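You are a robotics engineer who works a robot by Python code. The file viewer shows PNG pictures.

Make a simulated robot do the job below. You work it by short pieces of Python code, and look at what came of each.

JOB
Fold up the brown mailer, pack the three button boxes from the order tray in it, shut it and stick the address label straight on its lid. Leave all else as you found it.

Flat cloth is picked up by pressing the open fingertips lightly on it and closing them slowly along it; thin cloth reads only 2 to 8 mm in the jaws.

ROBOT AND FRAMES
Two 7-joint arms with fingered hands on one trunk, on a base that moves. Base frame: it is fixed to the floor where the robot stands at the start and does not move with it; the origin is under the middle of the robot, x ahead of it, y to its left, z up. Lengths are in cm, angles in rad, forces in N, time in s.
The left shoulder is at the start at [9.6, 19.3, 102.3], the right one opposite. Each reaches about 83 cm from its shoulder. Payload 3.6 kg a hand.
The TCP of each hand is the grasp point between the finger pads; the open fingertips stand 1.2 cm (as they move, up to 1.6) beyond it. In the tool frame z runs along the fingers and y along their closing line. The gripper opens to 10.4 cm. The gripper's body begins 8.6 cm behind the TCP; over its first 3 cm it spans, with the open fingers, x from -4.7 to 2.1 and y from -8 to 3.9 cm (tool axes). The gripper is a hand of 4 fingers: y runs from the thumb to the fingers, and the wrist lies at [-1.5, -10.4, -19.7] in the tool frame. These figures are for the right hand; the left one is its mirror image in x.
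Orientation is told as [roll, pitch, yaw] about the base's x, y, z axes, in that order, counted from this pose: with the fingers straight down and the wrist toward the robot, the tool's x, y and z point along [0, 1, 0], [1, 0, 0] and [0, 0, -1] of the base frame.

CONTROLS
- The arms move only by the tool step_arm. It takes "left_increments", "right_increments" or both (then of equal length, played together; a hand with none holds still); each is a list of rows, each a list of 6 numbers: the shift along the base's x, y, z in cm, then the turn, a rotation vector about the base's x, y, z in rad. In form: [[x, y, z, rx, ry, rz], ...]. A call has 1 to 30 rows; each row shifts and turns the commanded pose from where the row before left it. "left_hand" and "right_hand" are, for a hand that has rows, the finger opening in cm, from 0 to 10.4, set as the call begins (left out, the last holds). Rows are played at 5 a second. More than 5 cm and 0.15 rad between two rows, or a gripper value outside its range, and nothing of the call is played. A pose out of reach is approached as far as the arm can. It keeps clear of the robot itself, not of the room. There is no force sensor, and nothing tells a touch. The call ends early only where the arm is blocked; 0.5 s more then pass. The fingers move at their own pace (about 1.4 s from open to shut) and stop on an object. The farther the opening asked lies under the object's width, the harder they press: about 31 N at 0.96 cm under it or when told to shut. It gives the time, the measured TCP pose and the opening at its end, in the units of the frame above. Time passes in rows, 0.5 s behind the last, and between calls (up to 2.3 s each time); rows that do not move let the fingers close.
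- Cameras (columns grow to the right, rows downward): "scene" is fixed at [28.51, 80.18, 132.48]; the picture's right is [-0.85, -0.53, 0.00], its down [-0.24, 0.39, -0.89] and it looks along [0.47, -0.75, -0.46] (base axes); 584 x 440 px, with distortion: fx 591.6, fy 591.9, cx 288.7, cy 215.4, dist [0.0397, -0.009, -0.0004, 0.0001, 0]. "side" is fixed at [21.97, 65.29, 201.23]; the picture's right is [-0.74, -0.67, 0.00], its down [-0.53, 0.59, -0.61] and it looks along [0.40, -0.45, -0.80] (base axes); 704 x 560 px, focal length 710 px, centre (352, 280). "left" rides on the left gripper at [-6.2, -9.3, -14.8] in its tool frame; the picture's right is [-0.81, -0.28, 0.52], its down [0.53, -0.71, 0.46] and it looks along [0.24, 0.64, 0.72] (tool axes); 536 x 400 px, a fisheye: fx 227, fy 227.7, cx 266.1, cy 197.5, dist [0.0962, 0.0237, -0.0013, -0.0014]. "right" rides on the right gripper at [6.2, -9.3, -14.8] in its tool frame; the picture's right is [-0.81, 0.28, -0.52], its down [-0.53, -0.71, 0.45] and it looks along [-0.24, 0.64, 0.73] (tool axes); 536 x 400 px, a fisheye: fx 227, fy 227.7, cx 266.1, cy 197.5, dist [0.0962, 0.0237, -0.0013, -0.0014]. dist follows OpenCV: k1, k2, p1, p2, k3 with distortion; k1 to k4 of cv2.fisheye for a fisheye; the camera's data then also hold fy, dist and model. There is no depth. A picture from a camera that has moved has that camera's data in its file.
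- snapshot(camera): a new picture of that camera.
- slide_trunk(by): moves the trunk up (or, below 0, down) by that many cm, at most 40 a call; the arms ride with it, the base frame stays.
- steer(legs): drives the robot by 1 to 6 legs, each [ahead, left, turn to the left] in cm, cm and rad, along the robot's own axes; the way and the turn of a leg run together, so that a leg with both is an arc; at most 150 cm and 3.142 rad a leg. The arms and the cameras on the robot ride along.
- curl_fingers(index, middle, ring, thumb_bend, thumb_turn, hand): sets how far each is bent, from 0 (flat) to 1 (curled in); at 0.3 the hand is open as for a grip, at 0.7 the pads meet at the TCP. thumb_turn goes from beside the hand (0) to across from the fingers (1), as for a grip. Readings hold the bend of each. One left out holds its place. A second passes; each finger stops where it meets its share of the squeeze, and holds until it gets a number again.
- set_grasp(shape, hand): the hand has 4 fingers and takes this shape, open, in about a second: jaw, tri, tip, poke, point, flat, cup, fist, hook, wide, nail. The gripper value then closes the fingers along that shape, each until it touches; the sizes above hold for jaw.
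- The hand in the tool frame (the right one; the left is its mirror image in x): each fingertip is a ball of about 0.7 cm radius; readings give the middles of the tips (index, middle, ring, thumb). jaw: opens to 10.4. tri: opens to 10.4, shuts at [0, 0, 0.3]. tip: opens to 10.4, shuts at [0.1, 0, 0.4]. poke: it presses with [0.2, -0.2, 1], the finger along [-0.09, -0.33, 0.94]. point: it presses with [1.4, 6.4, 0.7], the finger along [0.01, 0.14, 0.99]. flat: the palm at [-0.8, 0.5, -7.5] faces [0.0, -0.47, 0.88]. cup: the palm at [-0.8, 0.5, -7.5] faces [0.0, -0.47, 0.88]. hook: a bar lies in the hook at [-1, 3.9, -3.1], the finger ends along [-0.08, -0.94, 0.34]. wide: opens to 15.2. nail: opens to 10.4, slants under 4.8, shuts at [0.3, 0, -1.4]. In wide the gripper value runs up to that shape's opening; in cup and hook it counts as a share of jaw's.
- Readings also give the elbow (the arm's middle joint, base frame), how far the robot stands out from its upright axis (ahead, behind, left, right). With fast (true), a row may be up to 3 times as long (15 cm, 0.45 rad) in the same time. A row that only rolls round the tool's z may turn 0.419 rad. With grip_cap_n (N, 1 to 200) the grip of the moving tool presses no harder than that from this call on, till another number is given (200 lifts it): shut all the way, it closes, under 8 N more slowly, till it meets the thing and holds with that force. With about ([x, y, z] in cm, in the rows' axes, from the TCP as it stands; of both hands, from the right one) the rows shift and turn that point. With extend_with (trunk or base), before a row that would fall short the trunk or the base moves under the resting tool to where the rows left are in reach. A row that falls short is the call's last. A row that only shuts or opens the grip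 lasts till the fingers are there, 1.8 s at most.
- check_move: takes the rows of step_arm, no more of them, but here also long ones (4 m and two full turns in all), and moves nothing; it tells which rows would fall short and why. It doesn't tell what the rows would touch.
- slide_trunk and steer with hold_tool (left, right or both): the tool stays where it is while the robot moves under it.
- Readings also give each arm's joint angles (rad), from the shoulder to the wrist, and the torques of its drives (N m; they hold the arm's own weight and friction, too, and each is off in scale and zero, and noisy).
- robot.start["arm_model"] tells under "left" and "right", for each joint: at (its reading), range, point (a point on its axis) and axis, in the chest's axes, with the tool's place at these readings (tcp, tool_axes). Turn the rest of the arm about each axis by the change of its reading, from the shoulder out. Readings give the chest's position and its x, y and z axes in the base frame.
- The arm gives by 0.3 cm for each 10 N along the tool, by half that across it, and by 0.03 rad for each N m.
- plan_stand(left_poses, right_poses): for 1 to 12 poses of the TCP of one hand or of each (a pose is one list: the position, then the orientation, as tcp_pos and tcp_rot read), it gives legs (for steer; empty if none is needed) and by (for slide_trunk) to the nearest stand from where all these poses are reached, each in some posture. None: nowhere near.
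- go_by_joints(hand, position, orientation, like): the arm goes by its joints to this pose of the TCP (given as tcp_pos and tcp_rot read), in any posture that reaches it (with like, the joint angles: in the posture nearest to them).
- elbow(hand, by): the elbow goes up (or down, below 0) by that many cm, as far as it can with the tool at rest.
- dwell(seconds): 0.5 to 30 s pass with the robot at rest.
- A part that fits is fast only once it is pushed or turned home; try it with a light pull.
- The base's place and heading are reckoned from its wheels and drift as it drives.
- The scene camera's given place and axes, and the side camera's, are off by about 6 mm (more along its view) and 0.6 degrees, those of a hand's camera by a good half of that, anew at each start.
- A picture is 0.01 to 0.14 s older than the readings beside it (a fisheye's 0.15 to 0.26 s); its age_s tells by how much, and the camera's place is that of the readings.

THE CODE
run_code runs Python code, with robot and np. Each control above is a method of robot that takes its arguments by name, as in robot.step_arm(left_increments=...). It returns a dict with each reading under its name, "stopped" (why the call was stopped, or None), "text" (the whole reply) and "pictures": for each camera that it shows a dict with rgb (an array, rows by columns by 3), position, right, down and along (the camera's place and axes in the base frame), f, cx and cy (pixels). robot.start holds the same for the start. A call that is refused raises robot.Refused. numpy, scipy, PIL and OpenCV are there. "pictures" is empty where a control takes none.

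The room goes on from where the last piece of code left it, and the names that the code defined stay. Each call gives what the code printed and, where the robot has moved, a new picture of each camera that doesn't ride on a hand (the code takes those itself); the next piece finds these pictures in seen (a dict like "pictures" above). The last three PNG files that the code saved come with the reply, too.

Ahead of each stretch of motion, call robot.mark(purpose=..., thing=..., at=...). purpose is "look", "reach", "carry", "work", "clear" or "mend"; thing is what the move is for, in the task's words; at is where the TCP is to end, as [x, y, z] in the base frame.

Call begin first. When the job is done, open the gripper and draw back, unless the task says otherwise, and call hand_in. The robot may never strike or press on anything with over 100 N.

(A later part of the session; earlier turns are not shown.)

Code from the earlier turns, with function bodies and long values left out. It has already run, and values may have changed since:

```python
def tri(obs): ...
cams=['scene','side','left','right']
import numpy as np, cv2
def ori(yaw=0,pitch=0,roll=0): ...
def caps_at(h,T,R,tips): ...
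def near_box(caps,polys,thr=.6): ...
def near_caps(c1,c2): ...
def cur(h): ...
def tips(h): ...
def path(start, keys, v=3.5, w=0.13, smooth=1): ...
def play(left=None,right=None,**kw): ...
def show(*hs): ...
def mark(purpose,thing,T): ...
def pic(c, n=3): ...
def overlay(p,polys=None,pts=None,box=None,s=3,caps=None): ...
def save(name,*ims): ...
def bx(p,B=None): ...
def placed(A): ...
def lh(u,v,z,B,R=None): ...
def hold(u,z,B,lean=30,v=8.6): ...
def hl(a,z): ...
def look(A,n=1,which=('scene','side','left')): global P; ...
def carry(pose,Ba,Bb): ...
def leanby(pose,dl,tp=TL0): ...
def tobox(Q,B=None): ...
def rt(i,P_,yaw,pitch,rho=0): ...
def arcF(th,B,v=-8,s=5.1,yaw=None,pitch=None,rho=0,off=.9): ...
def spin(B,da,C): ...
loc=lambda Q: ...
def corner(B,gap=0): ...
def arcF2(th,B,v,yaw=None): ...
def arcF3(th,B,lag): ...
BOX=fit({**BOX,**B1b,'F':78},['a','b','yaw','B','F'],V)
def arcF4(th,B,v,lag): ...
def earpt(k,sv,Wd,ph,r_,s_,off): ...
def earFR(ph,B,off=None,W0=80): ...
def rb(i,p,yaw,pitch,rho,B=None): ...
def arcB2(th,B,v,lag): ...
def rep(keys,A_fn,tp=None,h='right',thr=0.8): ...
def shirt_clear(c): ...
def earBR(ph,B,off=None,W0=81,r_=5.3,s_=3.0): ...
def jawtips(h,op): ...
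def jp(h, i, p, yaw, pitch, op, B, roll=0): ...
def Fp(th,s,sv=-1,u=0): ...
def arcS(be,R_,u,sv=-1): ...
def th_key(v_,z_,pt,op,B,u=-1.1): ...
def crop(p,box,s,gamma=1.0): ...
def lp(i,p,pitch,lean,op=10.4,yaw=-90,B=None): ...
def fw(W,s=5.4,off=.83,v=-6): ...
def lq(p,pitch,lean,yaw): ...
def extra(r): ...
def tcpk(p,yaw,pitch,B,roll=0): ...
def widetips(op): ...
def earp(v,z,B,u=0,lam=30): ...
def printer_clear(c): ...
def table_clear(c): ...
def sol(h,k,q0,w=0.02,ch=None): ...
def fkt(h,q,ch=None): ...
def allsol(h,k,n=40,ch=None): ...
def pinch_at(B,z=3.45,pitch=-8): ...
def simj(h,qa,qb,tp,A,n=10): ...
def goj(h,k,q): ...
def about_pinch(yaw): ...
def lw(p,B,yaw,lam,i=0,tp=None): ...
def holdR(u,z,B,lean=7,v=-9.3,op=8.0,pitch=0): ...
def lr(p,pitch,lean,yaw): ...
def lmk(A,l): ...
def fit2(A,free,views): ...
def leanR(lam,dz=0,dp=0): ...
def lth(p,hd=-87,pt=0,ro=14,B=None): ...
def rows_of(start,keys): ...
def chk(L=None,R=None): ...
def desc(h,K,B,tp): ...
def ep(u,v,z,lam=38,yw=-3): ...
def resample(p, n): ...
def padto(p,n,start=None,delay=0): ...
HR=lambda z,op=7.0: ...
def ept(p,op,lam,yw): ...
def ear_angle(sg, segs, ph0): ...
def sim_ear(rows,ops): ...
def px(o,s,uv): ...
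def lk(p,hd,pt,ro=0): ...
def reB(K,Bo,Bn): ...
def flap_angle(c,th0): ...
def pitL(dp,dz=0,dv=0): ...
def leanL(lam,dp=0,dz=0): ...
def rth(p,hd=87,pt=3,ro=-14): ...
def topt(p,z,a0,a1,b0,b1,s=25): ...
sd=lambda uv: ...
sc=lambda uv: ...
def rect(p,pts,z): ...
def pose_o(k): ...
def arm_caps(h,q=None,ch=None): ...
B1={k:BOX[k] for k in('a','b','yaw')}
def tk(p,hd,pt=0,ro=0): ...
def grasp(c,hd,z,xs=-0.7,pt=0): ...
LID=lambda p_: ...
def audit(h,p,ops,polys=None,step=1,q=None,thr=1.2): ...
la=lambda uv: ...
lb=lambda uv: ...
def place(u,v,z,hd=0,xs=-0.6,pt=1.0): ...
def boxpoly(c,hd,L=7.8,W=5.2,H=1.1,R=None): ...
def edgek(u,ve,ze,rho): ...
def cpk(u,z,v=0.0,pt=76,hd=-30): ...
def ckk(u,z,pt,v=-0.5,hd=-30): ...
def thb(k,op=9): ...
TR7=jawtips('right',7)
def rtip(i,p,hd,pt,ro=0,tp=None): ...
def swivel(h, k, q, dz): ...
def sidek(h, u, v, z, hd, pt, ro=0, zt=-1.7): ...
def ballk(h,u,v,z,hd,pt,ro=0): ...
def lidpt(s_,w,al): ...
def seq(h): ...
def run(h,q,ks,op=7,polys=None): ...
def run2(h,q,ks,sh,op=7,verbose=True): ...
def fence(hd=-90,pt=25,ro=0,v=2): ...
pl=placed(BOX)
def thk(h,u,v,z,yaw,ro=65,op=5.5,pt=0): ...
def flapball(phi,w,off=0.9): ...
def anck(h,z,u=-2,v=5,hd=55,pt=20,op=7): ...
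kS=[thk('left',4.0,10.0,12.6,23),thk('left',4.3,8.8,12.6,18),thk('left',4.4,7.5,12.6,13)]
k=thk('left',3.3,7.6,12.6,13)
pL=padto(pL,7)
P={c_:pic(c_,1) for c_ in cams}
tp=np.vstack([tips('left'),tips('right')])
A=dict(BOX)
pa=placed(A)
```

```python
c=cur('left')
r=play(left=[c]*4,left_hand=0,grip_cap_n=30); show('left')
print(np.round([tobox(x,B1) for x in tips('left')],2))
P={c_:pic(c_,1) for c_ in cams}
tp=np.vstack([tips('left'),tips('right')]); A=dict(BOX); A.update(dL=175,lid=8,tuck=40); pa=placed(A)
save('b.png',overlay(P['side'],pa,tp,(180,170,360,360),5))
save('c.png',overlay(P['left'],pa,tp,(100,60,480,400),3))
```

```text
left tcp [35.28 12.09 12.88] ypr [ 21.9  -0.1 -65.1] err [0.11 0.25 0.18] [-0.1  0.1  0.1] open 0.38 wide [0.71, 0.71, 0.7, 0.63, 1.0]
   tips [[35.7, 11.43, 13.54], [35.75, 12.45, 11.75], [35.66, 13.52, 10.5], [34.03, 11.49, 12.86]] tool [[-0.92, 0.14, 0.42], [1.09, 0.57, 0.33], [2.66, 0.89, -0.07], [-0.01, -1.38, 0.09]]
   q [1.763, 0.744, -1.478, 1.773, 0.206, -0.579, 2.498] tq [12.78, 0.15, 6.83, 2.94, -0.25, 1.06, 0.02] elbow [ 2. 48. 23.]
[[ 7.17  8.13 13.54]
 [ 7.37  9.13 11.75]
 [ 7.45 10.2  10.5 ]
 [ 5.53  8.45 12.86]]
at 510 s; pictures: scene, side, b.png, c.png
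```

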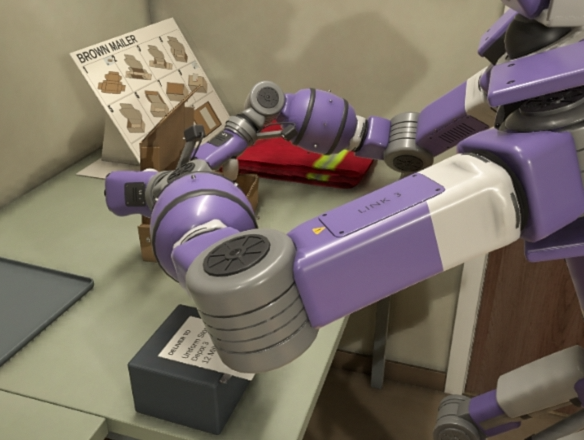

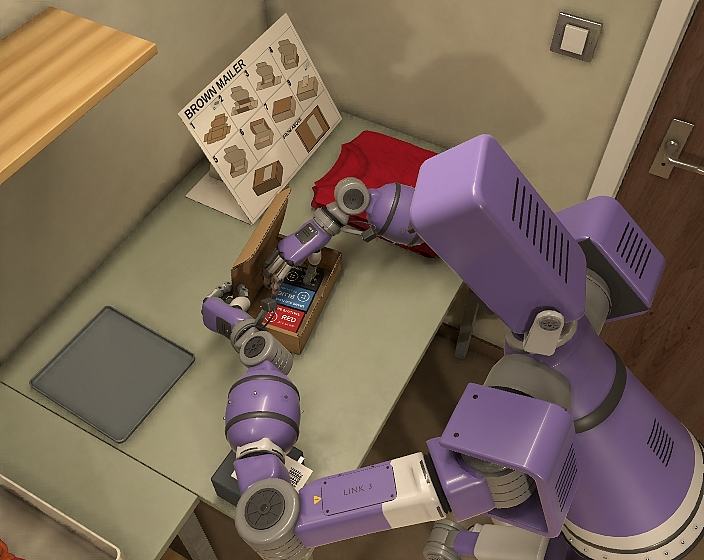

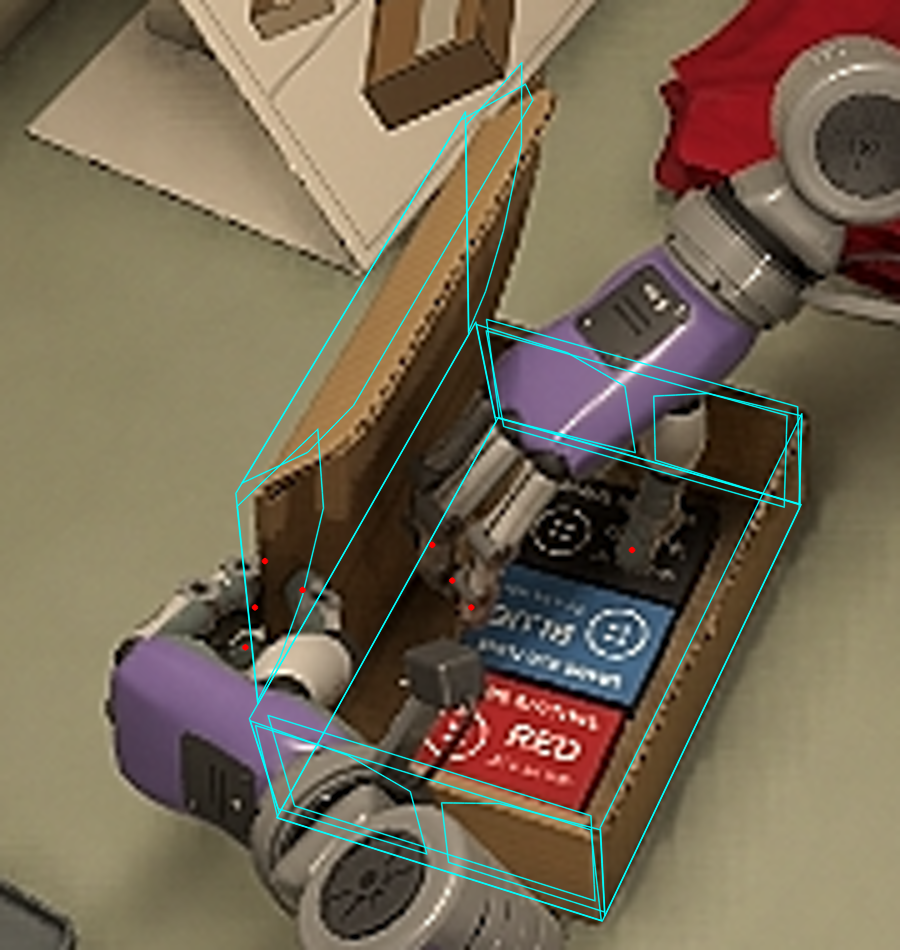

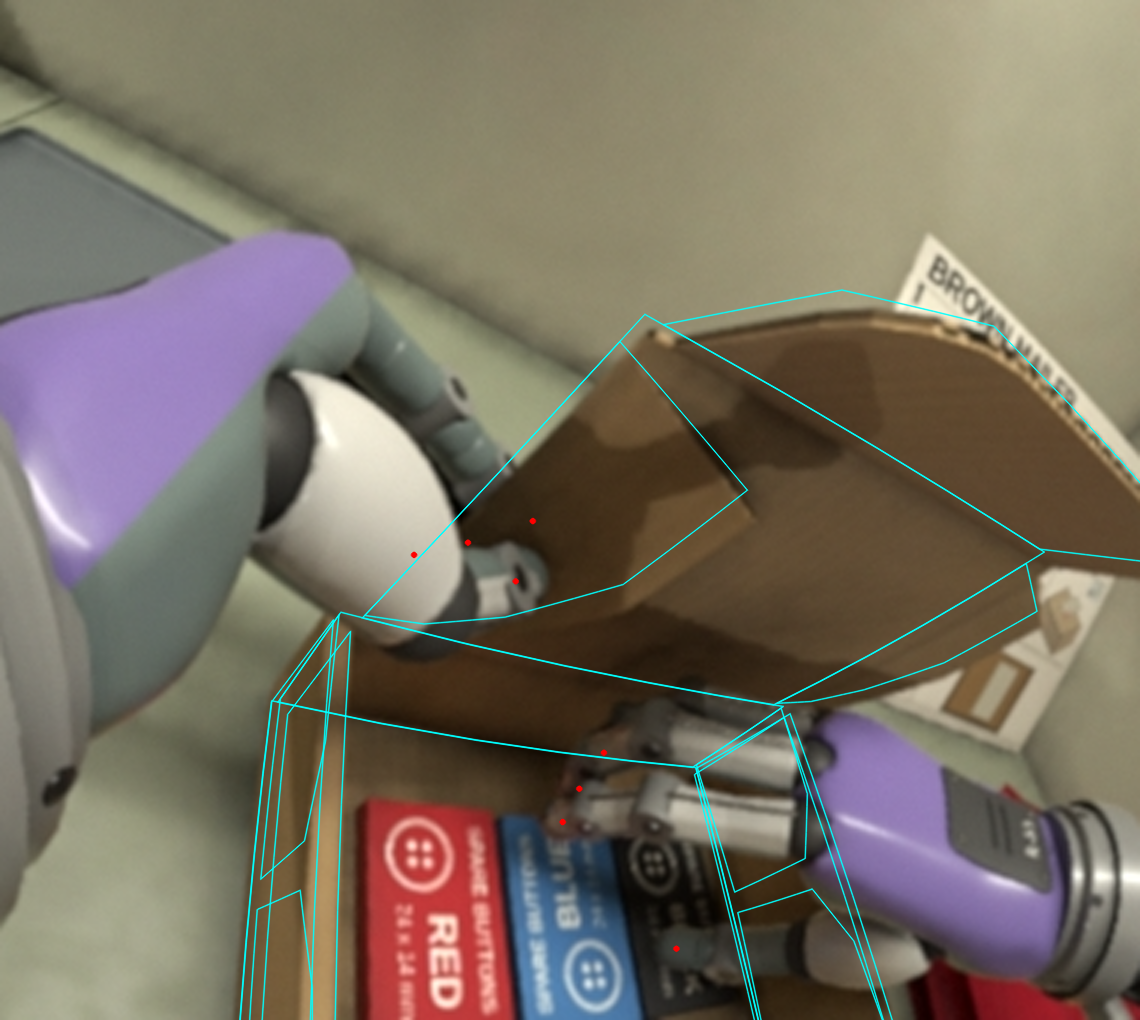

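```python
c=cur('left')
kS=[thk('left',3.2,9.5,12.6,14),thk('left',2.2,12.5,12.8,10,60),thk('left',-1.0,15.5,13.0,0,50)]
pL=path(c,kS,v=1.6); print(len(pL))
A=dict(BOX); A.update(dL=100,lid=7,tuck=40); pa=placed(A)
q=audit('left',pL,5.5,pa)
mark('clear','left dust flap of the mailer',pL[-1][0])
r=play(left=[c,c,c]+pL,left_hand=6.0,grip_cap_n=200); show('left','right')
P={c_:pic(c_,2) for c_ in cams}
tp=np.vstack([tips('left'),tips('right')])
save('a.png',overlay(P['right'],pa,tp,(100,20,450,380),3))
save('b.png',overlay(P['side'],pa,tp,(180,170,360,360),5))
save('c.png',overlay(P['left'],pa,tp,(100,60,480,400),3))
```

```text
8
0 [35.  12.8 12.7] {('thumb2', 'dL'): -0.6} (7.2, 'bulge') elb [ 1. 49. 23.] [ 1.76  0.77 -1.47  1.8   0.2  -0.59  2.5 ] 0.0
1 [34.6 13.8 12.7] {('thumb2', 'dL'): -0.7} (7.4, 'wrist') elb [ 1. 50. 24.] [ 1.77  0.8  -1.49  1.81  0.22 -0.58  2.49] 0.0
2 [34.1 15.  12.8] {('thumb2', 'dL'): 0.7} (7.6, 'wrist') elb [ 0. 51. 25.] [ 1.81  0.84 -1.53  1.83  0.28 -0.55  2.44] 0.0
3 [33.3 16.2 12.9] {} (8.2, 'wrist') elb [-0. 52. 27.] [ 1.89  0.88 -1.6   1.85  0.38 -0.51  2.35] 0.0
4 [32.3 17.  13. ] {} (9.1, 'wrist') elb [-1. 53. 28.] [ 1.98  0.91 -1.69  1.87  0.5  -0.47  2.25] 0.0
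5 [31.1 17.6 13.1] {} (9.9, 'flange') elb [-1. 53. 30.] [ 2.09  0.94 -1.79  1.89  0.63 -0.43  2.12] 0.0
6 [30.3 18.  13.1] {} (10.2, 'flange') elb [-1. 53. 32.] [ 2.17  0.95 -1.88  1.9   0.74 -0.4   2.02] 0.0
7 [30.  18.2 13.2] {} (10.4, 'flange') elb [-1. 53. 32.] [ 2.2   0.95 -1.91  1.9   0.77 -0.39  1.98] 0.0
left tcp [30.   18.24 13.12] ypr [  8.6   0.3 -50. ] err [ 0.02  0.05 -0.04] [ 0.1 -0.3 -0.1] open 6.02 wide [0.47, 0.47, 0.47, 0.47, 1.0]
   tips [[33.8, 18.1, 13.31], [33.67, 19.24, 12.11], [33.47, 20.39, 11.06], [26.32, 17.54, 12.96]] tool [[-0.58, 3.74, 0.44], [1.07, 3.77, 0.33], [2.63, 3.74, 0.11], [0.01, -3.75, 0.2]]
   q [2.197, 0.953, -1.899, 1.895, 0.78, -0.389, 1.967] tq [12.27, -0.57, 7.08, 0.21, -0.2, 0.73, -0.05] elbow [-1. 53. 32.]
right tcp [30.37  0.55  3.95] ypr [63.6 19.4 -0.1] err [-0.01 -0.05  0.85] [-0.6  0.2 -0.2] open 6.89 jaw [0.43, 0.43, 0.43, 0.44, 0.99]
   tips [[31.65, 4.53, 5.04], [33.14, 3.66, 4.9], [34.65, 2.77, 5.33], [28.63, -2.84, 2.32]] tool [[0.62, 4.26, 0.35], [-1.1, 4.11, 0.45], [-2.85, 4.13, 0.0], [0.05, -4.13, 0.27]]
   q [1.222, 0.487, -0.436, 1.473, 1.353, -1.18, -0.777] tq [6.33, 2.03, -1.06, 1.61, -0.99, -0.51, -0.23] elbow [ -3. -23.  12.]
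at 514 s; pictures: scene, side, a.png, b.png, c.png
```

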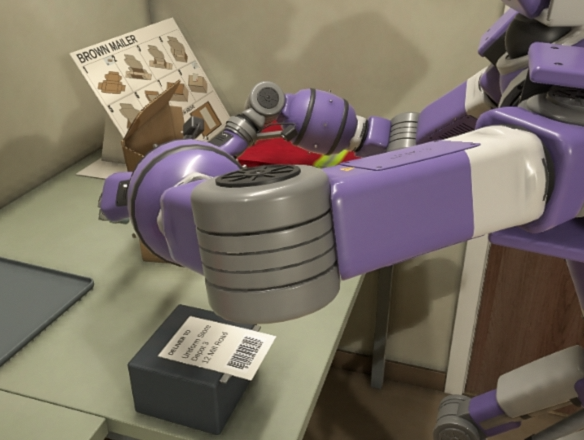

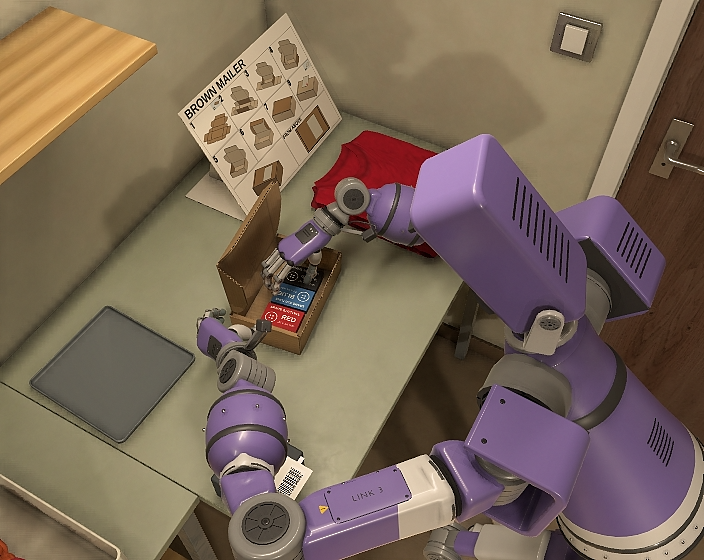

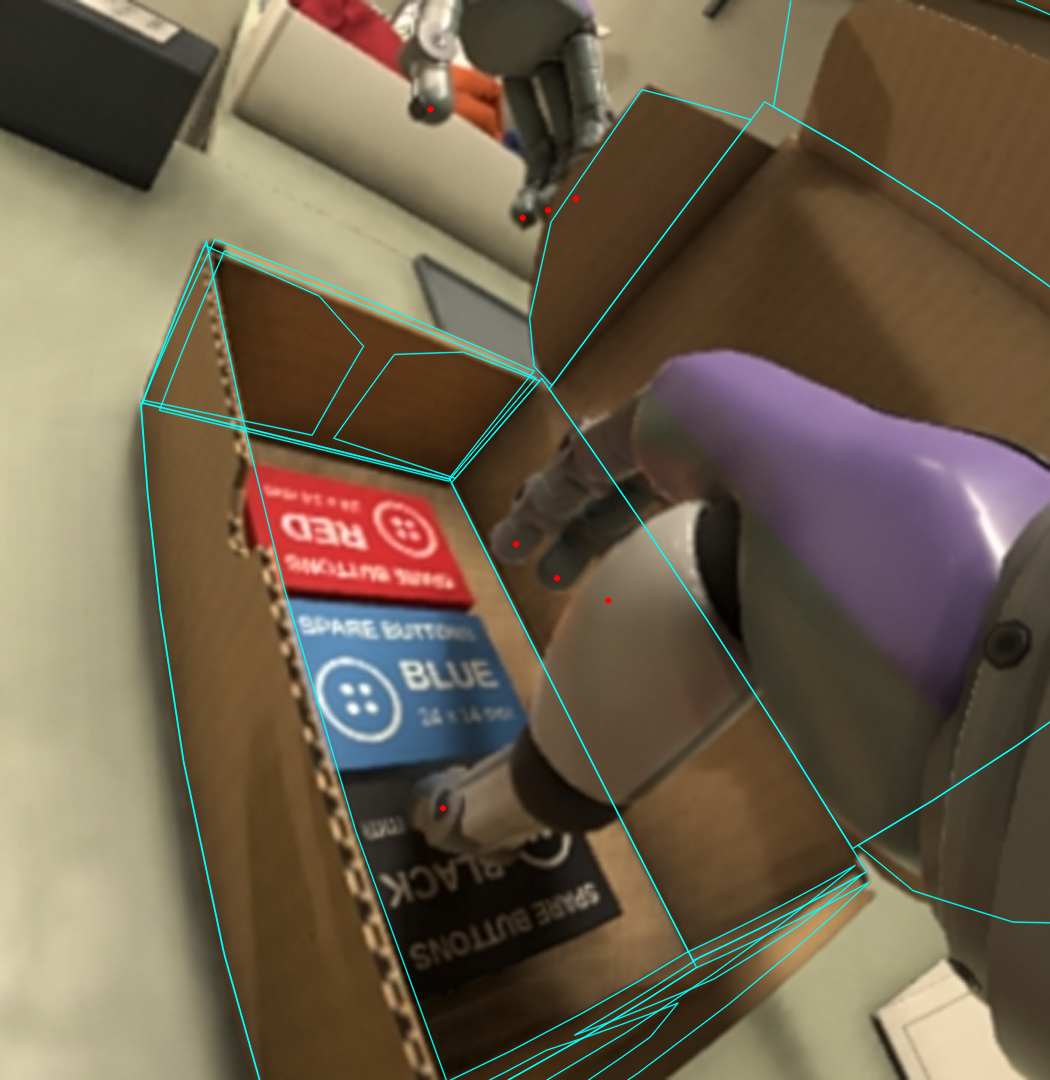

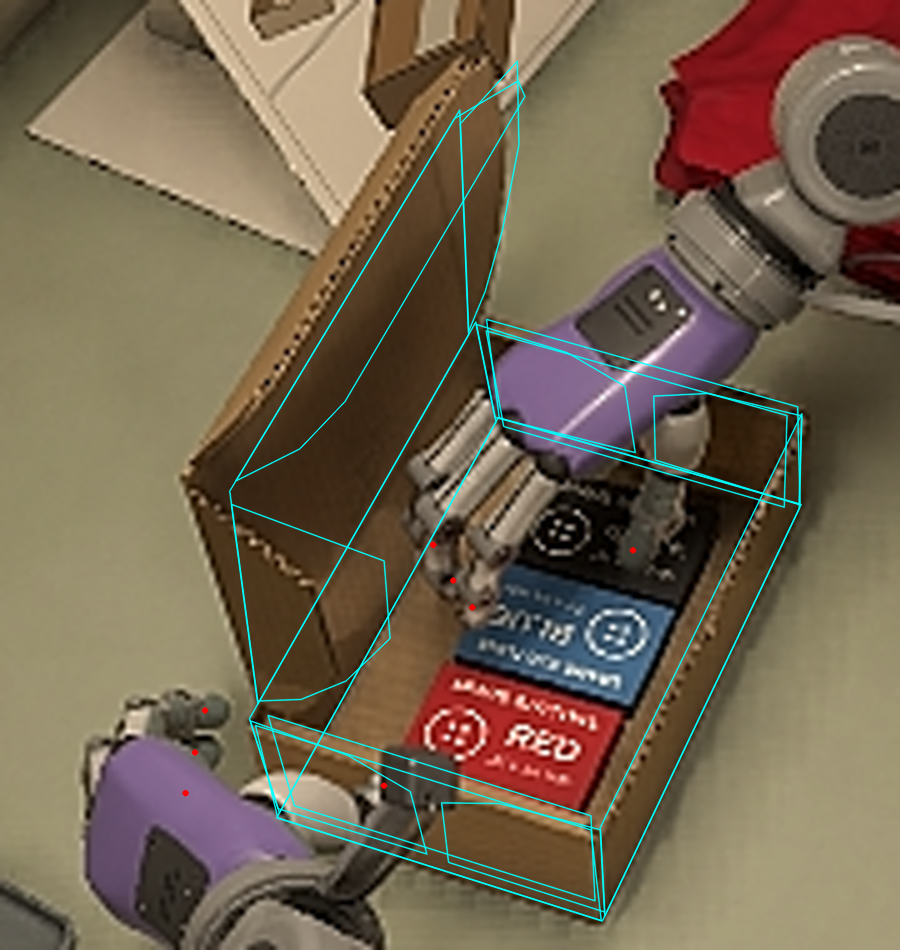

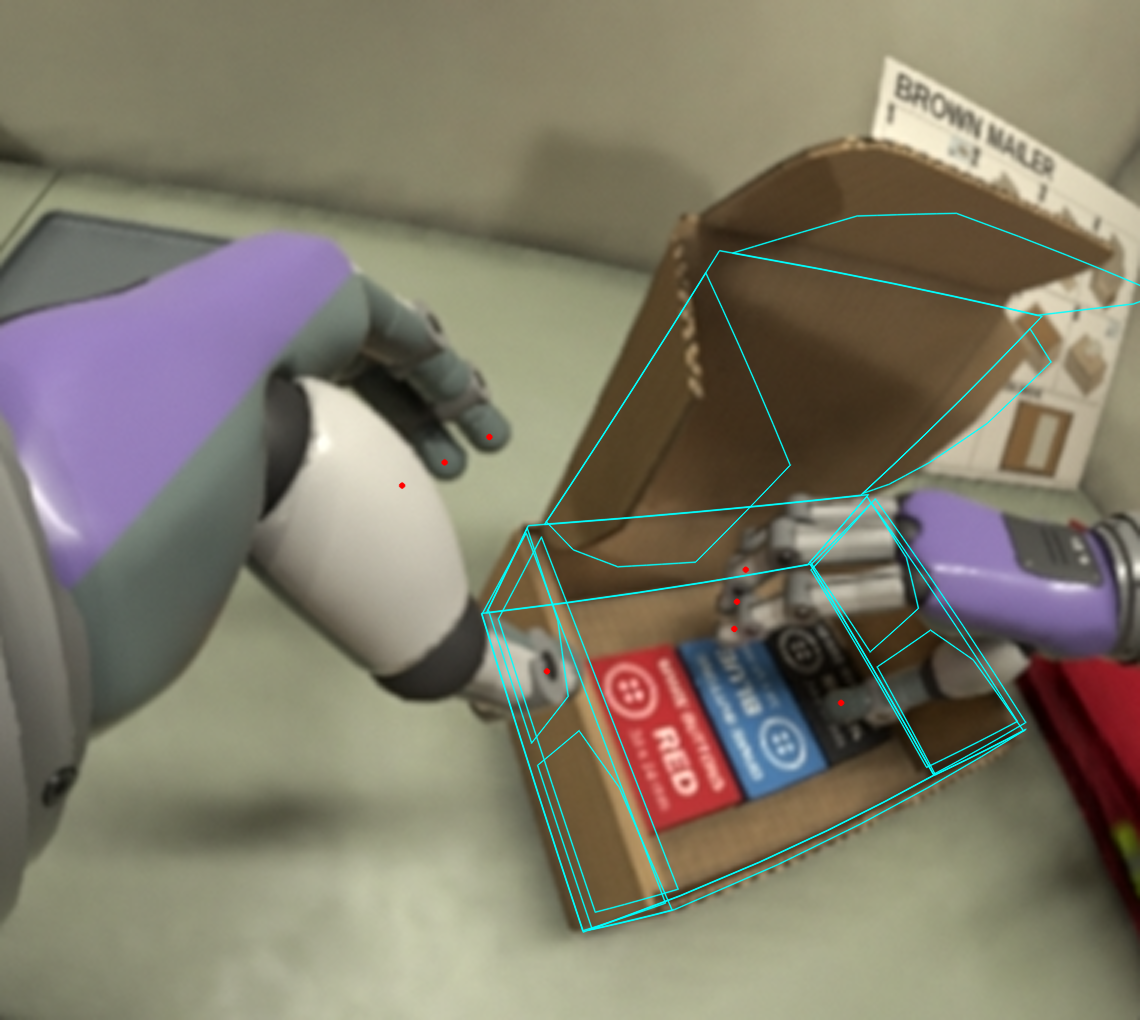

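```python
print(np.round([tobox(x,B1) for x in placed(dict(BOX,dL=90))['dL']],1))
A=fit2(dict(BOX,dL=80),['dL','lid','tuck'],[(P['side'],(180,170),5,[(('dL',2),(313,588)),(('dL',3),(338,672)),(('dL',1),(188,490))]),(P['left'],(100,60),3,[(('dL',2),(698,398)),(('dL',1),(676,240)),(('lid',2),(686,217)),(('tuck',3),(862,142))]),(P['right'],(100,20),3,[(('dL',2),(644,90)),(('dL',1),(776,150))])])
pa=placed(A)
save('a.png',overlay(P['right'],pa,None,(220,20,450,200),4))
save('b.png',overlay(P['side'],pa,None,(200,170,320,330),6))
save('c.png',overlay(P['left'],pa,None,(240,80,480,300),4))
```

```text
[[ 7.5 10.2  6.9]
 [ 8.4 10.2 19.8]
 [ 2.7 10.2 18.4]
 [ 2.3 10.2 13.4]
 [ 4.  10.2  9.7]
 [ 5.8 10.2  7.7]]
{'dL': 74.21, 'lid': -0.97, 'tuck': 32.57} res [0.13 0.16 0.08 0.12 0.07 0.08 0.96 0.43 0.19]
at 514 s; pictures: a.png, b.png, c.png
```

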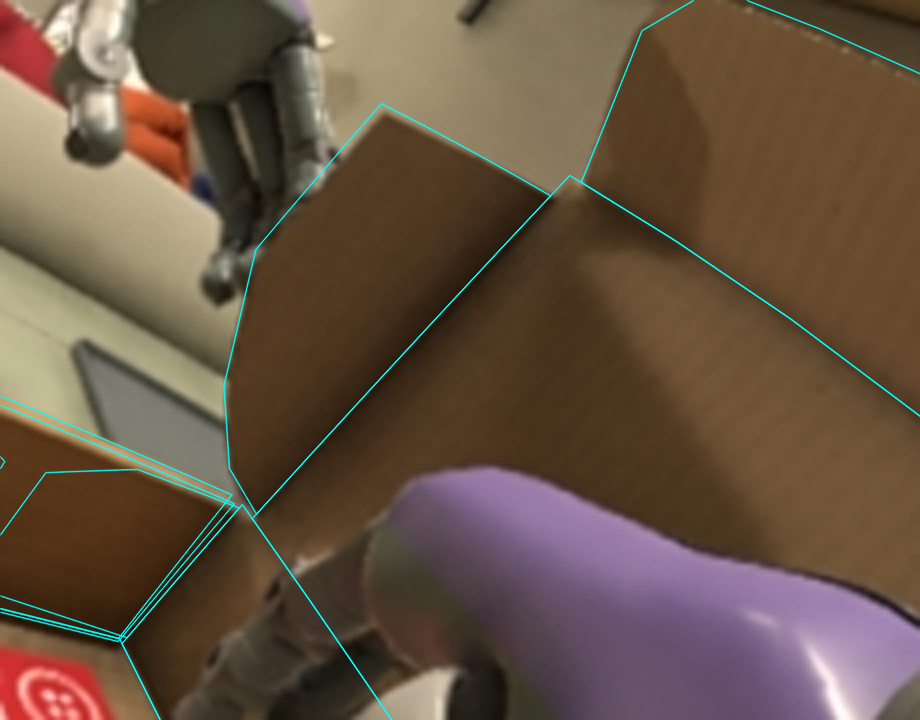

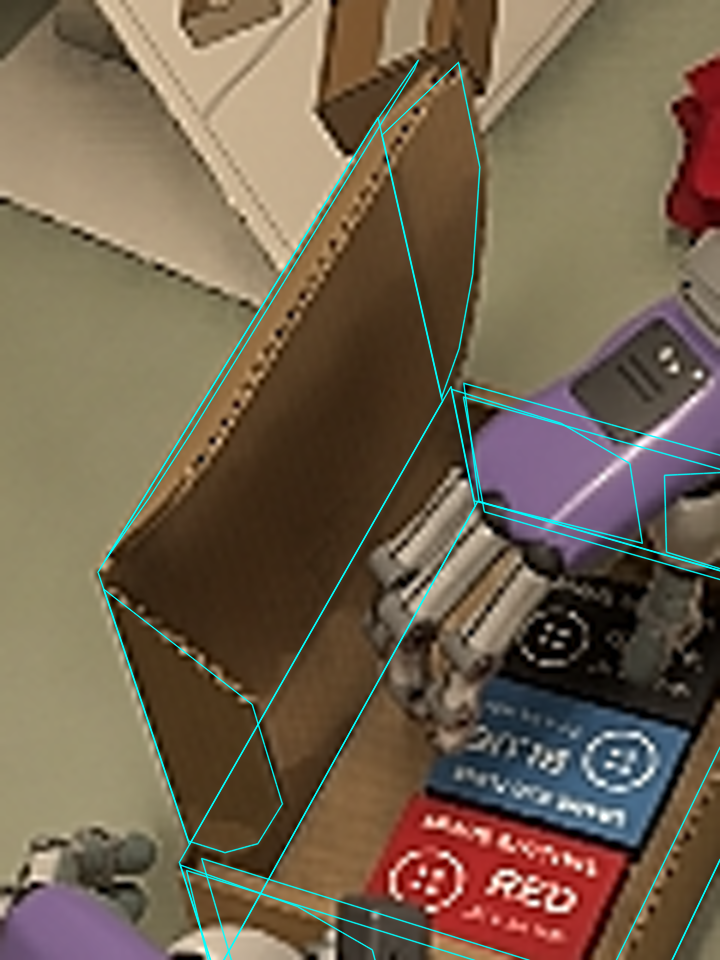

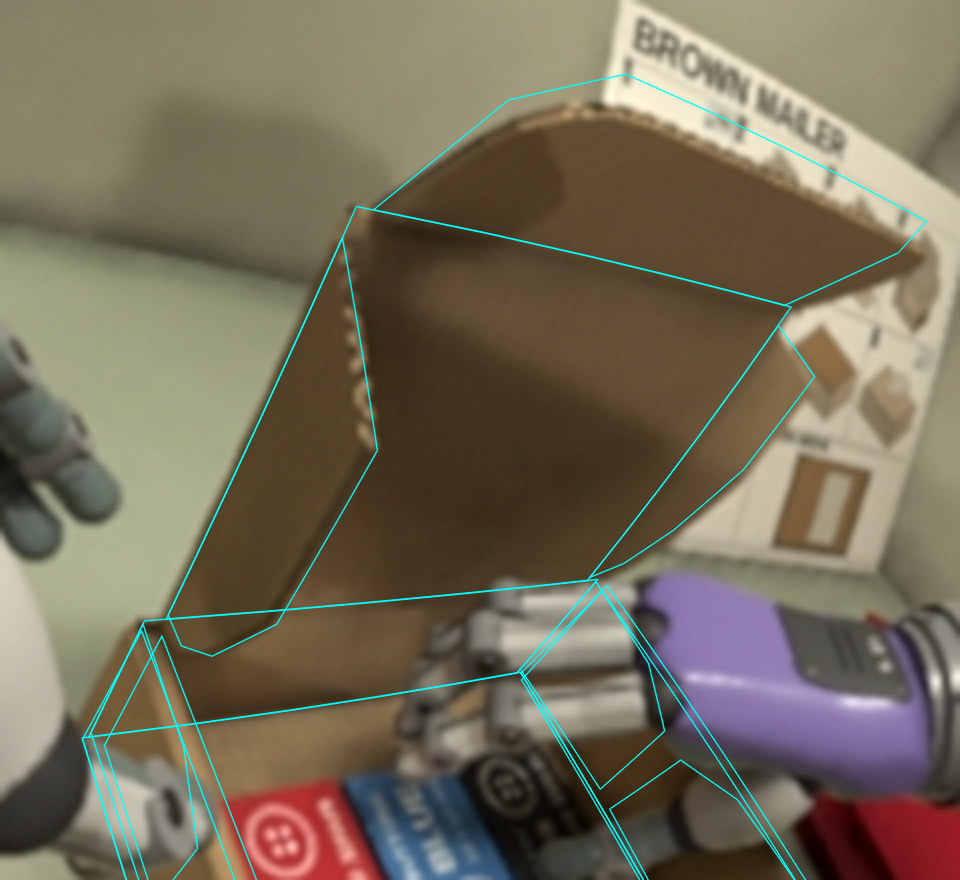

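```python
BOX.update(dL=74,lid=-1,tuck=45); pl=placed(BOX)
def gk(h,p,yaw,pt,ro,op):
    s=1 if h=='left' else -1
    R=ori(s*yaw+B1['yaw'],pt,-s*ro); return bx([p[0],s*p[1],p[2]],B1)-R@jawtips(h,op)[3],R
cl_=cur('left'); cr_=cur('right')
kR=[anck('right',4.5)+(2.0,),anck('right',9.3,-2.6,5.5),gk('right',(-5,13,12),-25,10,25,5.5),gk('right',(0,18.6,13),15,0,55,5.5),thk('right',8.3,18.2,12.8,30),thk('right',10.4,16.3,12.6,30)+(1.5,),thk('right',10.4,14.7,12.6,30)+(1.2,)]
pR=path(cr_,kR,v=3.5)
kL=[gk('left',(-6,14.5,12.8),-25,8,27,7),anck('left',10.2,-4,8,52,19),anck('left',7.0,-2.3,5),anck('left',3.0,-2.3,5)+(2.0,),anck('left',1.45,-2.3,5)+(0.5,)]
pL=path(cl_,kL,v=3.0); print(len(pL),len(pR))
qL=audit('left',pL,7,step=1,thr=1.5); qR=audit('right',pR,5.5,step=1,thr=1.5)
n=max(len(pL),len(pR)); pL2=padto(pL,n,cl_,n-len(pL)); pR2=padto(pR,n)
print([near_caps(caps_at('left',*a_[:2],jawtips('left',7)),caps_at('right',*b_[:2],TR7))[0] for a_,b_ in zip(pL2,pR2)])
print(chk(pL2[:30],pR2[:30]))
for k in (thk('right',*flapball(92,4.3),12.6,26),thk('right',4.4,7.5,12.6,13)): qR=audit('right',[k],5.5,{n_:pl[n_] for n_ in ('oR','iR','B','tuck')},q=qR)
```

```text
20 25
0 [29.8 18.  13.2] {} (10.6, 'flange') elb [-1. 53. 33.] [ 2.21  0.95 -1.91  1.9   0.79 -0.39  1.95] 0.0
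1 [29.1 17.5 13.3] {} (11.2, 'flange') elb [-1. 53. 34.] [ 2.27  0.93 -1.97  1.91  0.83 -0.38  1.86] 0.0
2 [28.3 16.8 13.3] {('index2', 'dL'): 1.2} (12.1, 'flange') elb [-0. 52. 35.] [ 2.34  0.9  -2.04  1.92  0.89 -0.37  1.75] 0.0
3 [27.5 16.1 13.4] {('index2', 'dL'): 0.0, ('middle2', 'dL'): 1.2} (13.0, 'flange') elb [ 0. 52. 37.] [ 2.41  0.86 -2.1   1.93  0.94 -0.37  1.65] 0.0
4 [26.6 15.4 13.5] {('index1', 'dL'): 0.7, ('index2', 'dL'): -0.7, ('middle2', 'dL'): 0.1} (14.0, 'flange') elb [ 0. 51. 38.] [ 2.48  0.82 -2.16  1.94  0.99 -0.36  1.55] 0.0
5 [26.1 14.4 13.5] {('index1', 'dL'): -0.4, ('index2', 'dL'): -0.3, ('middle1', 'dL'): 0.4, ('middle2', 'dL'): -0.7, ('ring2', 'dL'): 0.6} (15.0, 'flange') elb [ 1. 50. 40.] [ 2.52  0.77 -2.19  1.95  1.   -0.36  1.48] 0.0
6 [26.2 13.1 13.3] {('index1', 'dL'): 1.1, ('index2', 'dL'): 1.4, ('middle1', 'dL'): -0.7, ('middle2', 'dL'): 0.1, ('ring1', 'dL'): 0.3, ('ring2', 'dL'): -0.7} (15.8, 'flange') elb [ 2. 49. 40.] [ 2.51  0.73 -2.18  1.95  0.94 -0.38  1.46] 0.0
7 [26.5 11.5 12.9] {('middle1', 'dL'): 1.0, ('ring1', 'dL'): -0.8, ('ring2', 'dL'): 0.4} (16.6, 'flange') elb [ 3. 47. 39.] [ 2.48  0.68 -2.15  1.93  0.84 -0.4   1.44] 0.0
8 [26.9 10.  12.5] {('ring1', 'dL'): 1.1, ('palm', 'dL'): 1.2} (17.0, 'wrist') elb [ 4. 46. 39.] [ 2.46  0.63 -2.13  1.92  0.76 -0.42  1.42] 0.0
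9 [27.2  8.4 12.2] {} (17.5, 'wrist') elb [ 5. 45. 39.] [ 2.44  0.58 -2.12  1.9   0.69 -0.44  1.39] 0.0
10 [27.7  6.9 11.5] {} (17.4, 'bulge') elb [ 6. 43. 39.] [ 2.42  0.53 -2.11  1.86  0.63 -0.44  1.36] 0.0
11 [28.6  5.5 10.3] {} (16.6, 'bulge') elb [ 7. 42. 37.] [ 2.37  0.48 -2.1   1.8   0.59 -0.42  1.35] 0.0
12 [29.3  4.4  8.6] {} (15.3, 'bulge') elb [ 7. 41. 36.] [ 2.31  0.45 -2.09  1.74  0.55 -0.39  1.34] 0.0
13 [29.6  4.   6.7] {} (13.8, 'bulge') elb [ 8. 40. 34.] [ 2.24  0.44 -2.07  1.7   0.5  -0.38  1.34] 0.0
14 [29.6  4.   5.1] {} (12.4, 'bulge') elb [ 8. 40. 33.] [ 2.19  0.44 -2.05  1.68  0.45 -0.38  1.35] 0.0
15 [29.6  4.   4.3] {} (11.7, 'bulge') elb [ 8. 40. 32.] [ 2.17  0.44 -2.04  1.67  0.43 -0.38  1.35] 0.0
16 [29.6  4.   3.9] {('thumb2', 'base'): 1.3} (11.4, 'bulge') elb [ 8. 40. 31.] [ 2.15  0.44 -2.04  1.66  0.42 -0.38  1.35] 0.0
17 [29.6  4.   3.5] {('thumb2', 'base'): 0.9} (11.1, 'bulge') elb [ 8. 40. 31.] [ 2.14  0.44 -2.03  1.66  0.41 -0.38  1.35] 0.0
18 [29.6  4.   3.3] {('thumb2', 'base'): 0.6} (10.8, 'bulge') elb [ 8. 40. 31.] [ 2.13  0.44 -2.03  1.65  0.4  -0.38  1.35] 0.0
19 [29.6  4.   3.2] {('thumb2', 'base'): 0.5} (10.7, 'bulge') elb [ 8. 40. 31.] [ 2.13  0.44 -2.03  1.65  0.4  -0.38  1.35] 0.0
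0 [30.4  0.6  3.5] {('thumb2', 'base'): 1.1} (np.float64(5.2), 'fore') elb [ -3. -22.  11.] [ 1.21  0.49 -0.43  1.46  1.37 -1.17 -0.8 ] 0.0
1 [30.4  0.6  4.7] {} (np.float64(5.7), 'fore') elb [ -2. -23.  12.] [ 1.23  0.49 -0.43  1.48  1.37 -1.19 -0.77] 0.0
2 [30.3  0.5  6.4] {} (np.float64(6.3), 'elbow') elb [ -2. -23.  12.] [ 1.25  0.5  -0.42  1.51  1.37 -1.21 -0.74] 0.0
3 [30.1  0.3  8.6] {} (np.float64(6.5), 'elbow') elb [ -2. -23.  13.] [ 1.28  0.52 -0.42  1.54  1.38 -1.24 -0.69] 0.0
4 [29.9 -0.4 10.5] {} (np.float64(6.8), 'elbow') elb [ -1. -24.  14.] [ 1.3   0.53 -0.4   1.56  1.39 -1.28 -0.63] 0.0
5 [29.9 -1.9 11.4] {} (np.float64(7.2), 'elbow') elb [ -1. -25.  14.] [ 1.31  0.56 -0.38  1.55  1.4  -1.3  -0.55] 0.0
6 [29.8 -3.8 11.7] {} (np.float64(7.7), 'elbow') elb [ -2. -25.  15.] [ 1.32  0.58 -0.36  1.53  1.41 -1.32 -0.45] 0.0
7 [29.8 -5.7 12.1] {} (np.float64(8.2), 'elbow') elb [ -2. -26.  15.] [ 1.32  0.61 -0.34  1.51  1.42 -1.35 -0.36] 0.0
8 [29.8 -7.6 12.5] {} (np.float64(8.7), 'elbow') elb [ -2. -27.  16.] [ 1.33  0.64 -0.32  1.48  1.43 -1.37 -0.27] 0.0
9 [30.  -9.3 12.8] {} (np.float64(9.2), 'elbow') elb [ -2. -27.  16.] [ 1.34  0.66 -0.3   1.44  1.44 -1.39 -0.19] 0.0
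10 [ 30.7 -10.5  12.9] {} (np.float64(9.3), 'elbow') elb [ -2. -27.  16.] [ 1.33  0.66 -0.27  1.4   1.45 -1.37 -0.13] 0.0
11 [ 31.6 -11.5  12.9] {} (np.float64(9.3), 'elbow') elb [ -3. -28.  16.] [ 1.32  0.66 -0.25  1.37  1.45 -1.34 -0.06] 0.0
12 [ 32.5 -12.6  13. ] {} (np.float64(9.3), 'elbow') elb [ -3. -28.  16.] [ 1.31  0.66 -0.22  1.33  1.45 -1.31  0.  ] 0.0
13 [ 33.5 -13.6  13. ] {} (np.float64(9.3), 'elbow') elb [ -3. -28.  15.] [ 1.3   0.66 -0.19  1.3   1.45 -1.27  0.08] 0.0
14 [ 34.4 -14.6  13.1] {} (np.float64(8.5), 'ring2') elb [ -3. -28.  15.] [ 1.29  0.66 -0.17  1.28  1.44 -1.24  0.15] 0.0
15 [ 35.3 -15.6  13.1] {} (np.float64(7.7), 'ring2') elb [ -3. -28.  15.] [ 1.28  0.66 -0.15  1.26  1.43 -1.2   0.24] 0.0
16 [ 36.6 -16.4  13.1] {} (np.float64(7.2), 'ring2') elb [ -3. -27.  15.] [ 1.28  0.65 -0.14  1.23  1.41 -1.16  0.31] 0.0
17 [ 38.8 -16.4  13.1] {} (np.float64(7.7), 'ring2') elb [ -2. -26.  15.] [ 1.29  0.61 -0.13  1.18  1.38 -1.08  0.37] 0.0
18 [ 41.4 -16.2  13. ] {} (np.float64(7.6), 'elbow') elb [ -1. -25.  15.] [ 1.32  0.56 -0.13  1.12  1.34 -0.99  0.4 ] 0.0
19 [ 43.6 -15.7  12.9] {('thumb2', 'dR'): 1.4} (np.float64(7.1), 'elbow') elb [ -0. -24.  15.] [ 1.35  0.51 -0.14  1.05  1.3  -0.92  0.43] 0.0
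20 [ 44.9 -14.8  12.8] {('thumb2', 'dR'): 1.2} (np.float64(6.9), 'elbow') elb [  0. -23.  15.] [ 1.37  0.48 -0.15  1.01  1.28 -0.88  0.43] 0.0
21 [ 45.6 -13.8  12.7] {('thumb2', 'dR'): 1.4} (np.float64(6.7), 'elbow') elb [  1. -22.  15.] [ 1.39  0.46 -0.16  0.99  1.27 -0.86  0.44] 0.0
22 [ 45.7 -12.9  12.7] {('thumb2', 'dR'): 1.3} (np.float64(6.6), 'elbow') elb [  1. -22.  15.] [ 1.39  0.45 -0.17  1.    1.25 -0.85  0.46] 0.0
23 [ 45.6 -12.3  12.7] {('thumb2', 'dR'): 1.0} (np.float64(6.4), 'elbow') elb [  1. -22.  15.] [ 1.38  0.44 -0.18  1.02  1.23 -0.85  0.48] 0.0
24 [ 45.6 -12.1  12.7] {('thumb2', 'dR'): 0.9} (np.float64(6.3), 'elbow') elb [  1. -22.  15.] [ 1.38  0.44 -0.18  1.03  1.23 -0.85  0.49] 0.0
[13.3, 12.9, 12.7, 12.9, 13.5, 14.8, 15.9, 16.9, 18.0, 19.0, 19.5, 19.6, 19.4, 19.4, 18.7, 17.6, 16.4, 15.5, 15.2, 15.3, 15.1, 14.6, 14.1, 13.6, 13.5]
['every row is in reach']
0 [38.3 -9.3 12.7] {} (np.float64(5.6), 'bulge') elb [ -5. -24.  11.] [ 1.13  0.52 -0.14  1.45  1.19 -0.9   0.69] 0.0
0 [38.9 -4.9 12.7] {} (np.float64(5.6), 'elbow') elb [ -1. -22.  12.] [ 1.27  0.43 -0.17  1.23  1.36 -1.04  0.41] 0.0
at 514 s; pictures: scene, side
```

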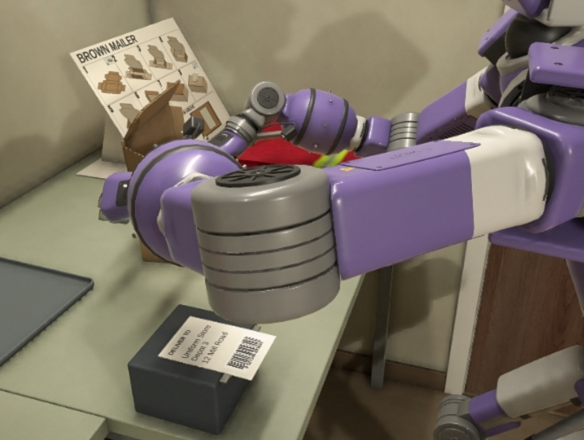

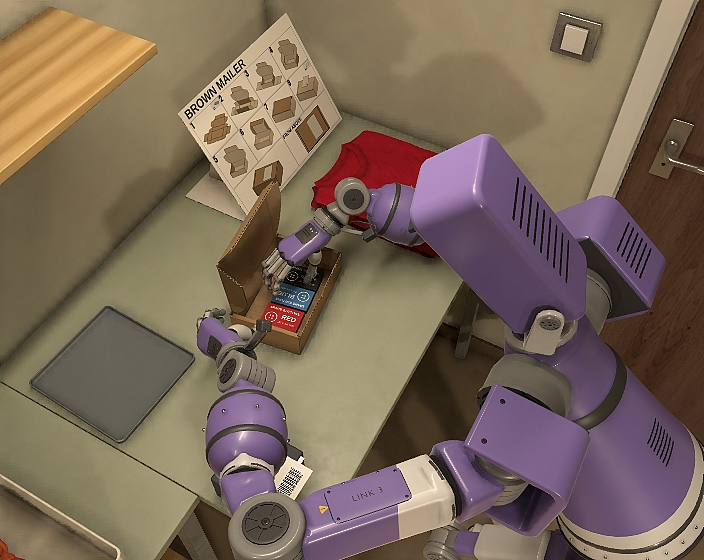

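```python
cs_=[tri([(P['side'],a_),(P['scene'],b_)])[0] for a_,b_ in (((178,115),(69,52)),((286,14),(171,19)),((342,118),(231,120)))]
CARD=np.array(cs_+[cs_[0]+cs_[2]-cs_[1]]); print(np.round(CARD,1))
for k in pR[16::2]: print(near_box(caps_at('right',k[0],k[1],jawtips('right',5.5)),{'card':CARD},8))
kL=[gk('left',(-8.5,16.5,12.8),-22,8,30,7),anck('left',10.6,-7.6,10.5,48,18),anck('left',9.2,-3.6,6,54,20),anck('left',6.0,-2.3,5),anck('left',3.0,-2.3,5)+(2.0,),anck('left',1.45,-2.3,5)+(0.5,)]
pL=path(cl_,kL,v=3.0); print(len(pL),len(pR))
qL=audit('left',pL,7,step=1,thr=1.5)
n=max(len(pL),len(pR)); pL2=padto(pL,n,cl_,n-len(pL)); pR2=padto(pR,n)
print([near_caps(caps_at('left',*a_[:2],jawtips('left',7)),caps_at('right',*b_[:2],TR7))[0] for a_,b_ in zip(pL2,pR2)])
print(chk(pL2[:30],pR2[:30]))
```

```text
[[ 62.5 -10.9  26.9]
 [ 63.4 -53.3  26. ]
 [ 48.3 -53.1   1. ]
 [ 47.4 -10.7   1.9]]
{}
{('index2', 'card'): 7.5, ('middle1', 'card'): 6.8, ('middle2', 'card'): 6.9, ('ring1', 'card'): 6.8, ('ring2', 'card'): 6.5}
{('index1', 'card'): 5.5, ('index2', 'card'): 4.4, ('middle1', 'card'): 3.9, ('middle2', 'card'): 3.9, ('ring1', 'card'): 4.0, ('ring2', 'card'): 3.5, ('palm', 'card'): 8.0}
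{('index1', 'card'): 4.7, ('index2', 'card'): 3.7, ('middle1', 'card'): 3.2, ('middle2', 'card'): 3.1, ('ring1', 'card'): 3.2, ('ring2', 'card'): 2.7, ('palm', 'card'): 7.2}
{('index1', 'card'): 4.8, ('index2', 'card'): 3.8, ('middle1', 'card'): 3.3, ('middle2', 'card'): 3.2, ('ring1', 'card'): 3.3, ('ring2', 'card'): 2.8, ('palm', 'card'): 7.3}
22 25
0 [29.6 18.1 13.2] {} (10.5, 'flange') elb [-1. 53. 33.] [ 2.21  0.95 -1.91  1.91  0.79 -0.39  1.94] 0.0
1 [28.3 17.8 13.3] {} (11.1, 'heel') elb [-1. 53. 34.] [ 2.27  0.95 -1.97  1.95  0.82 -0.39  1.86] 0.0
2 [26.5 17.3 13.4] {('index2', 'dL'): 1.5} (11.8, 'heel') elb [-2. 53. 35.] [ 2.35  0.95 -2.03  1.99  0.86 -0.4   1.74] 0.0
3 [24.8 16.9 13.5] {('index2', 'dL'): 1.5} (12.7, 'heel') elb [-2. 53. 36.] [ 2.42  0.94 -2.09  2.04  0.9  -0.41  1.64] 0.0
4 [23.6 16.2 13.5] {} (13.7, 'heel') elb [-1. 53. 38.] [ 2.47  0.91 -2.13  2.08  0.9  -0.43  1.56] 0.0
5 [23.2 15.  13.3] {} (14.7, 'flange') elb [-0. 52. 38.] [ 2.47  0.87 -2.12  2.09  0.84 -0.46  1.53] 0.0
6 [23.4 13.5 13. ] {('middle1', 'dL'): 1.4, ('middle2', 'dL'): 1.5, ('ring1', 'dL'): 1.2, ('ring2', 'dL'): 1.2} (15.5, 'flange') elb [ 1. 50. 38.] [ 2.46  0.81 -2.1   2.09  0.76 -0.51  1.52] 0.0
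7 [23.5 12.  12.7] {('ring1', 'dL'): 1.3, ('ring2', 'dL'): 1.3} (16.5, 'flange') elb [ 2. 49. 38.] [ 2.45  0.75 -2.09  2.09  0.69 -0.55  1.5 ] 0.0
8 [23.7 10.5 12.5] {} (17.3, 'wrist') elb [ 3. 47. 39.] [ 2.45  0.69 -2.09  2.08  0.62 -0.59  1.47] 0.0
9 [24.2  9.  12.1] {} (17.7, 'bulge') elb [ 4. 46. 39.] [ 2.44  0.63 -2.09  2.05  0.58 -0.6   1.44] 0.0
10 [25.3  7.6 11.7] {} (17.5, 'bulge') elb [ 5. 44. 39.] [ 2.42  0.57 -2.09  1.99  0.57 -0.56  1.41] 0.0
11 [26.7  6.2 11.3] {} (17.3, 'bulge') elb [ 6. 43. 38.] [ 2.4   0.53 -2.09  1.91  0.57 -0.49  1.39] 0.0
12 [28.   5.1 10.6] {} (16.9, 'bulge') elb [ 7. 42. 38.] [ 2.37  0.48 -2.1   1.83  0.56 -0.43  1.37] 0.0
13 [28.9  4.5  9.3] {} (15.9, 'bulge') elb [ 7. 41. 36.] [ 2.33  0.46 -2.09  1.76  0.54 -0.4   1.37] 0.0
14 [29.4  4.1  7.7] {} (14.7, 'bulge') elb [ 7. 41. 35.] [ 2.28  0.44 -2.08  1.72  0.51 -0.38  1.36] 0.0
15 [29.6  4.   6.2] {} (13.4, 'bulge') elb [ 8. 40. 34.] [ 2.23  0.43 -2.07  1.69  0.47 -0.38  1.36] 0.0
16 [29.6  4.   5. ] {} (12.4, 'bulge') elb [ 8. 40. 33.] [ 2.2   0.43 -2.06  1.68  0.44 -0.38  1.37] 0.0
17 [29.6  4.   4.3] {} (11.8, 'bulge') elb [ 8. 40. 32.] [ 2.17  0.43 -2.05  1.67  0.42 -0.38  1.37] 0.0
18 [29.6  4.   3.9] {('thumb2', 'base'): 1.3} (11.5, 'bulge') elb [ 8. 40. 32.] [ 2.16  0.43 -2.05  1.66  0.41 -0.38  1.37] 0.0
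19 [29.6  4.   3.5] {('thumb2', 'base'): 0.9} (11.1, 'bulge') elb [ 8. 40. 31.] [ 2.15  0.43 -2.04  1.66  0.4  -0.38  1.37] 0.0
20 [29.6  4.   3.3] {('thumb2', 'base'): 0.6} (10.9, 'bulge') elb [ 8. 40. 31.] [ 2.14  0.43 -2.04  1.65  0.39 -0.38  1.37] 0.0
21 [29.6  4.   3.2] {('thumb2', 'base'): 0.5} (10.8, 'bulge') elb [ 8. 40. 31.] [ 2.14  0.43 -2.04  1.65  0.39 -0.38  1.37] 0.0
[13.3, 12.9, 12.7, 12.6, 12.6, 13.3, 14.7, 16.1, 16.9, 17.2, 17.4, 17.6, 17.7, 17.2, 16.3, 15.7, 15.5, 15.3, 15.2, 15.4, 15.1, 14.6, 14.1, 13.6, 13.5]
['every row is in reach']
at 514 s; pictures: scene, side
```

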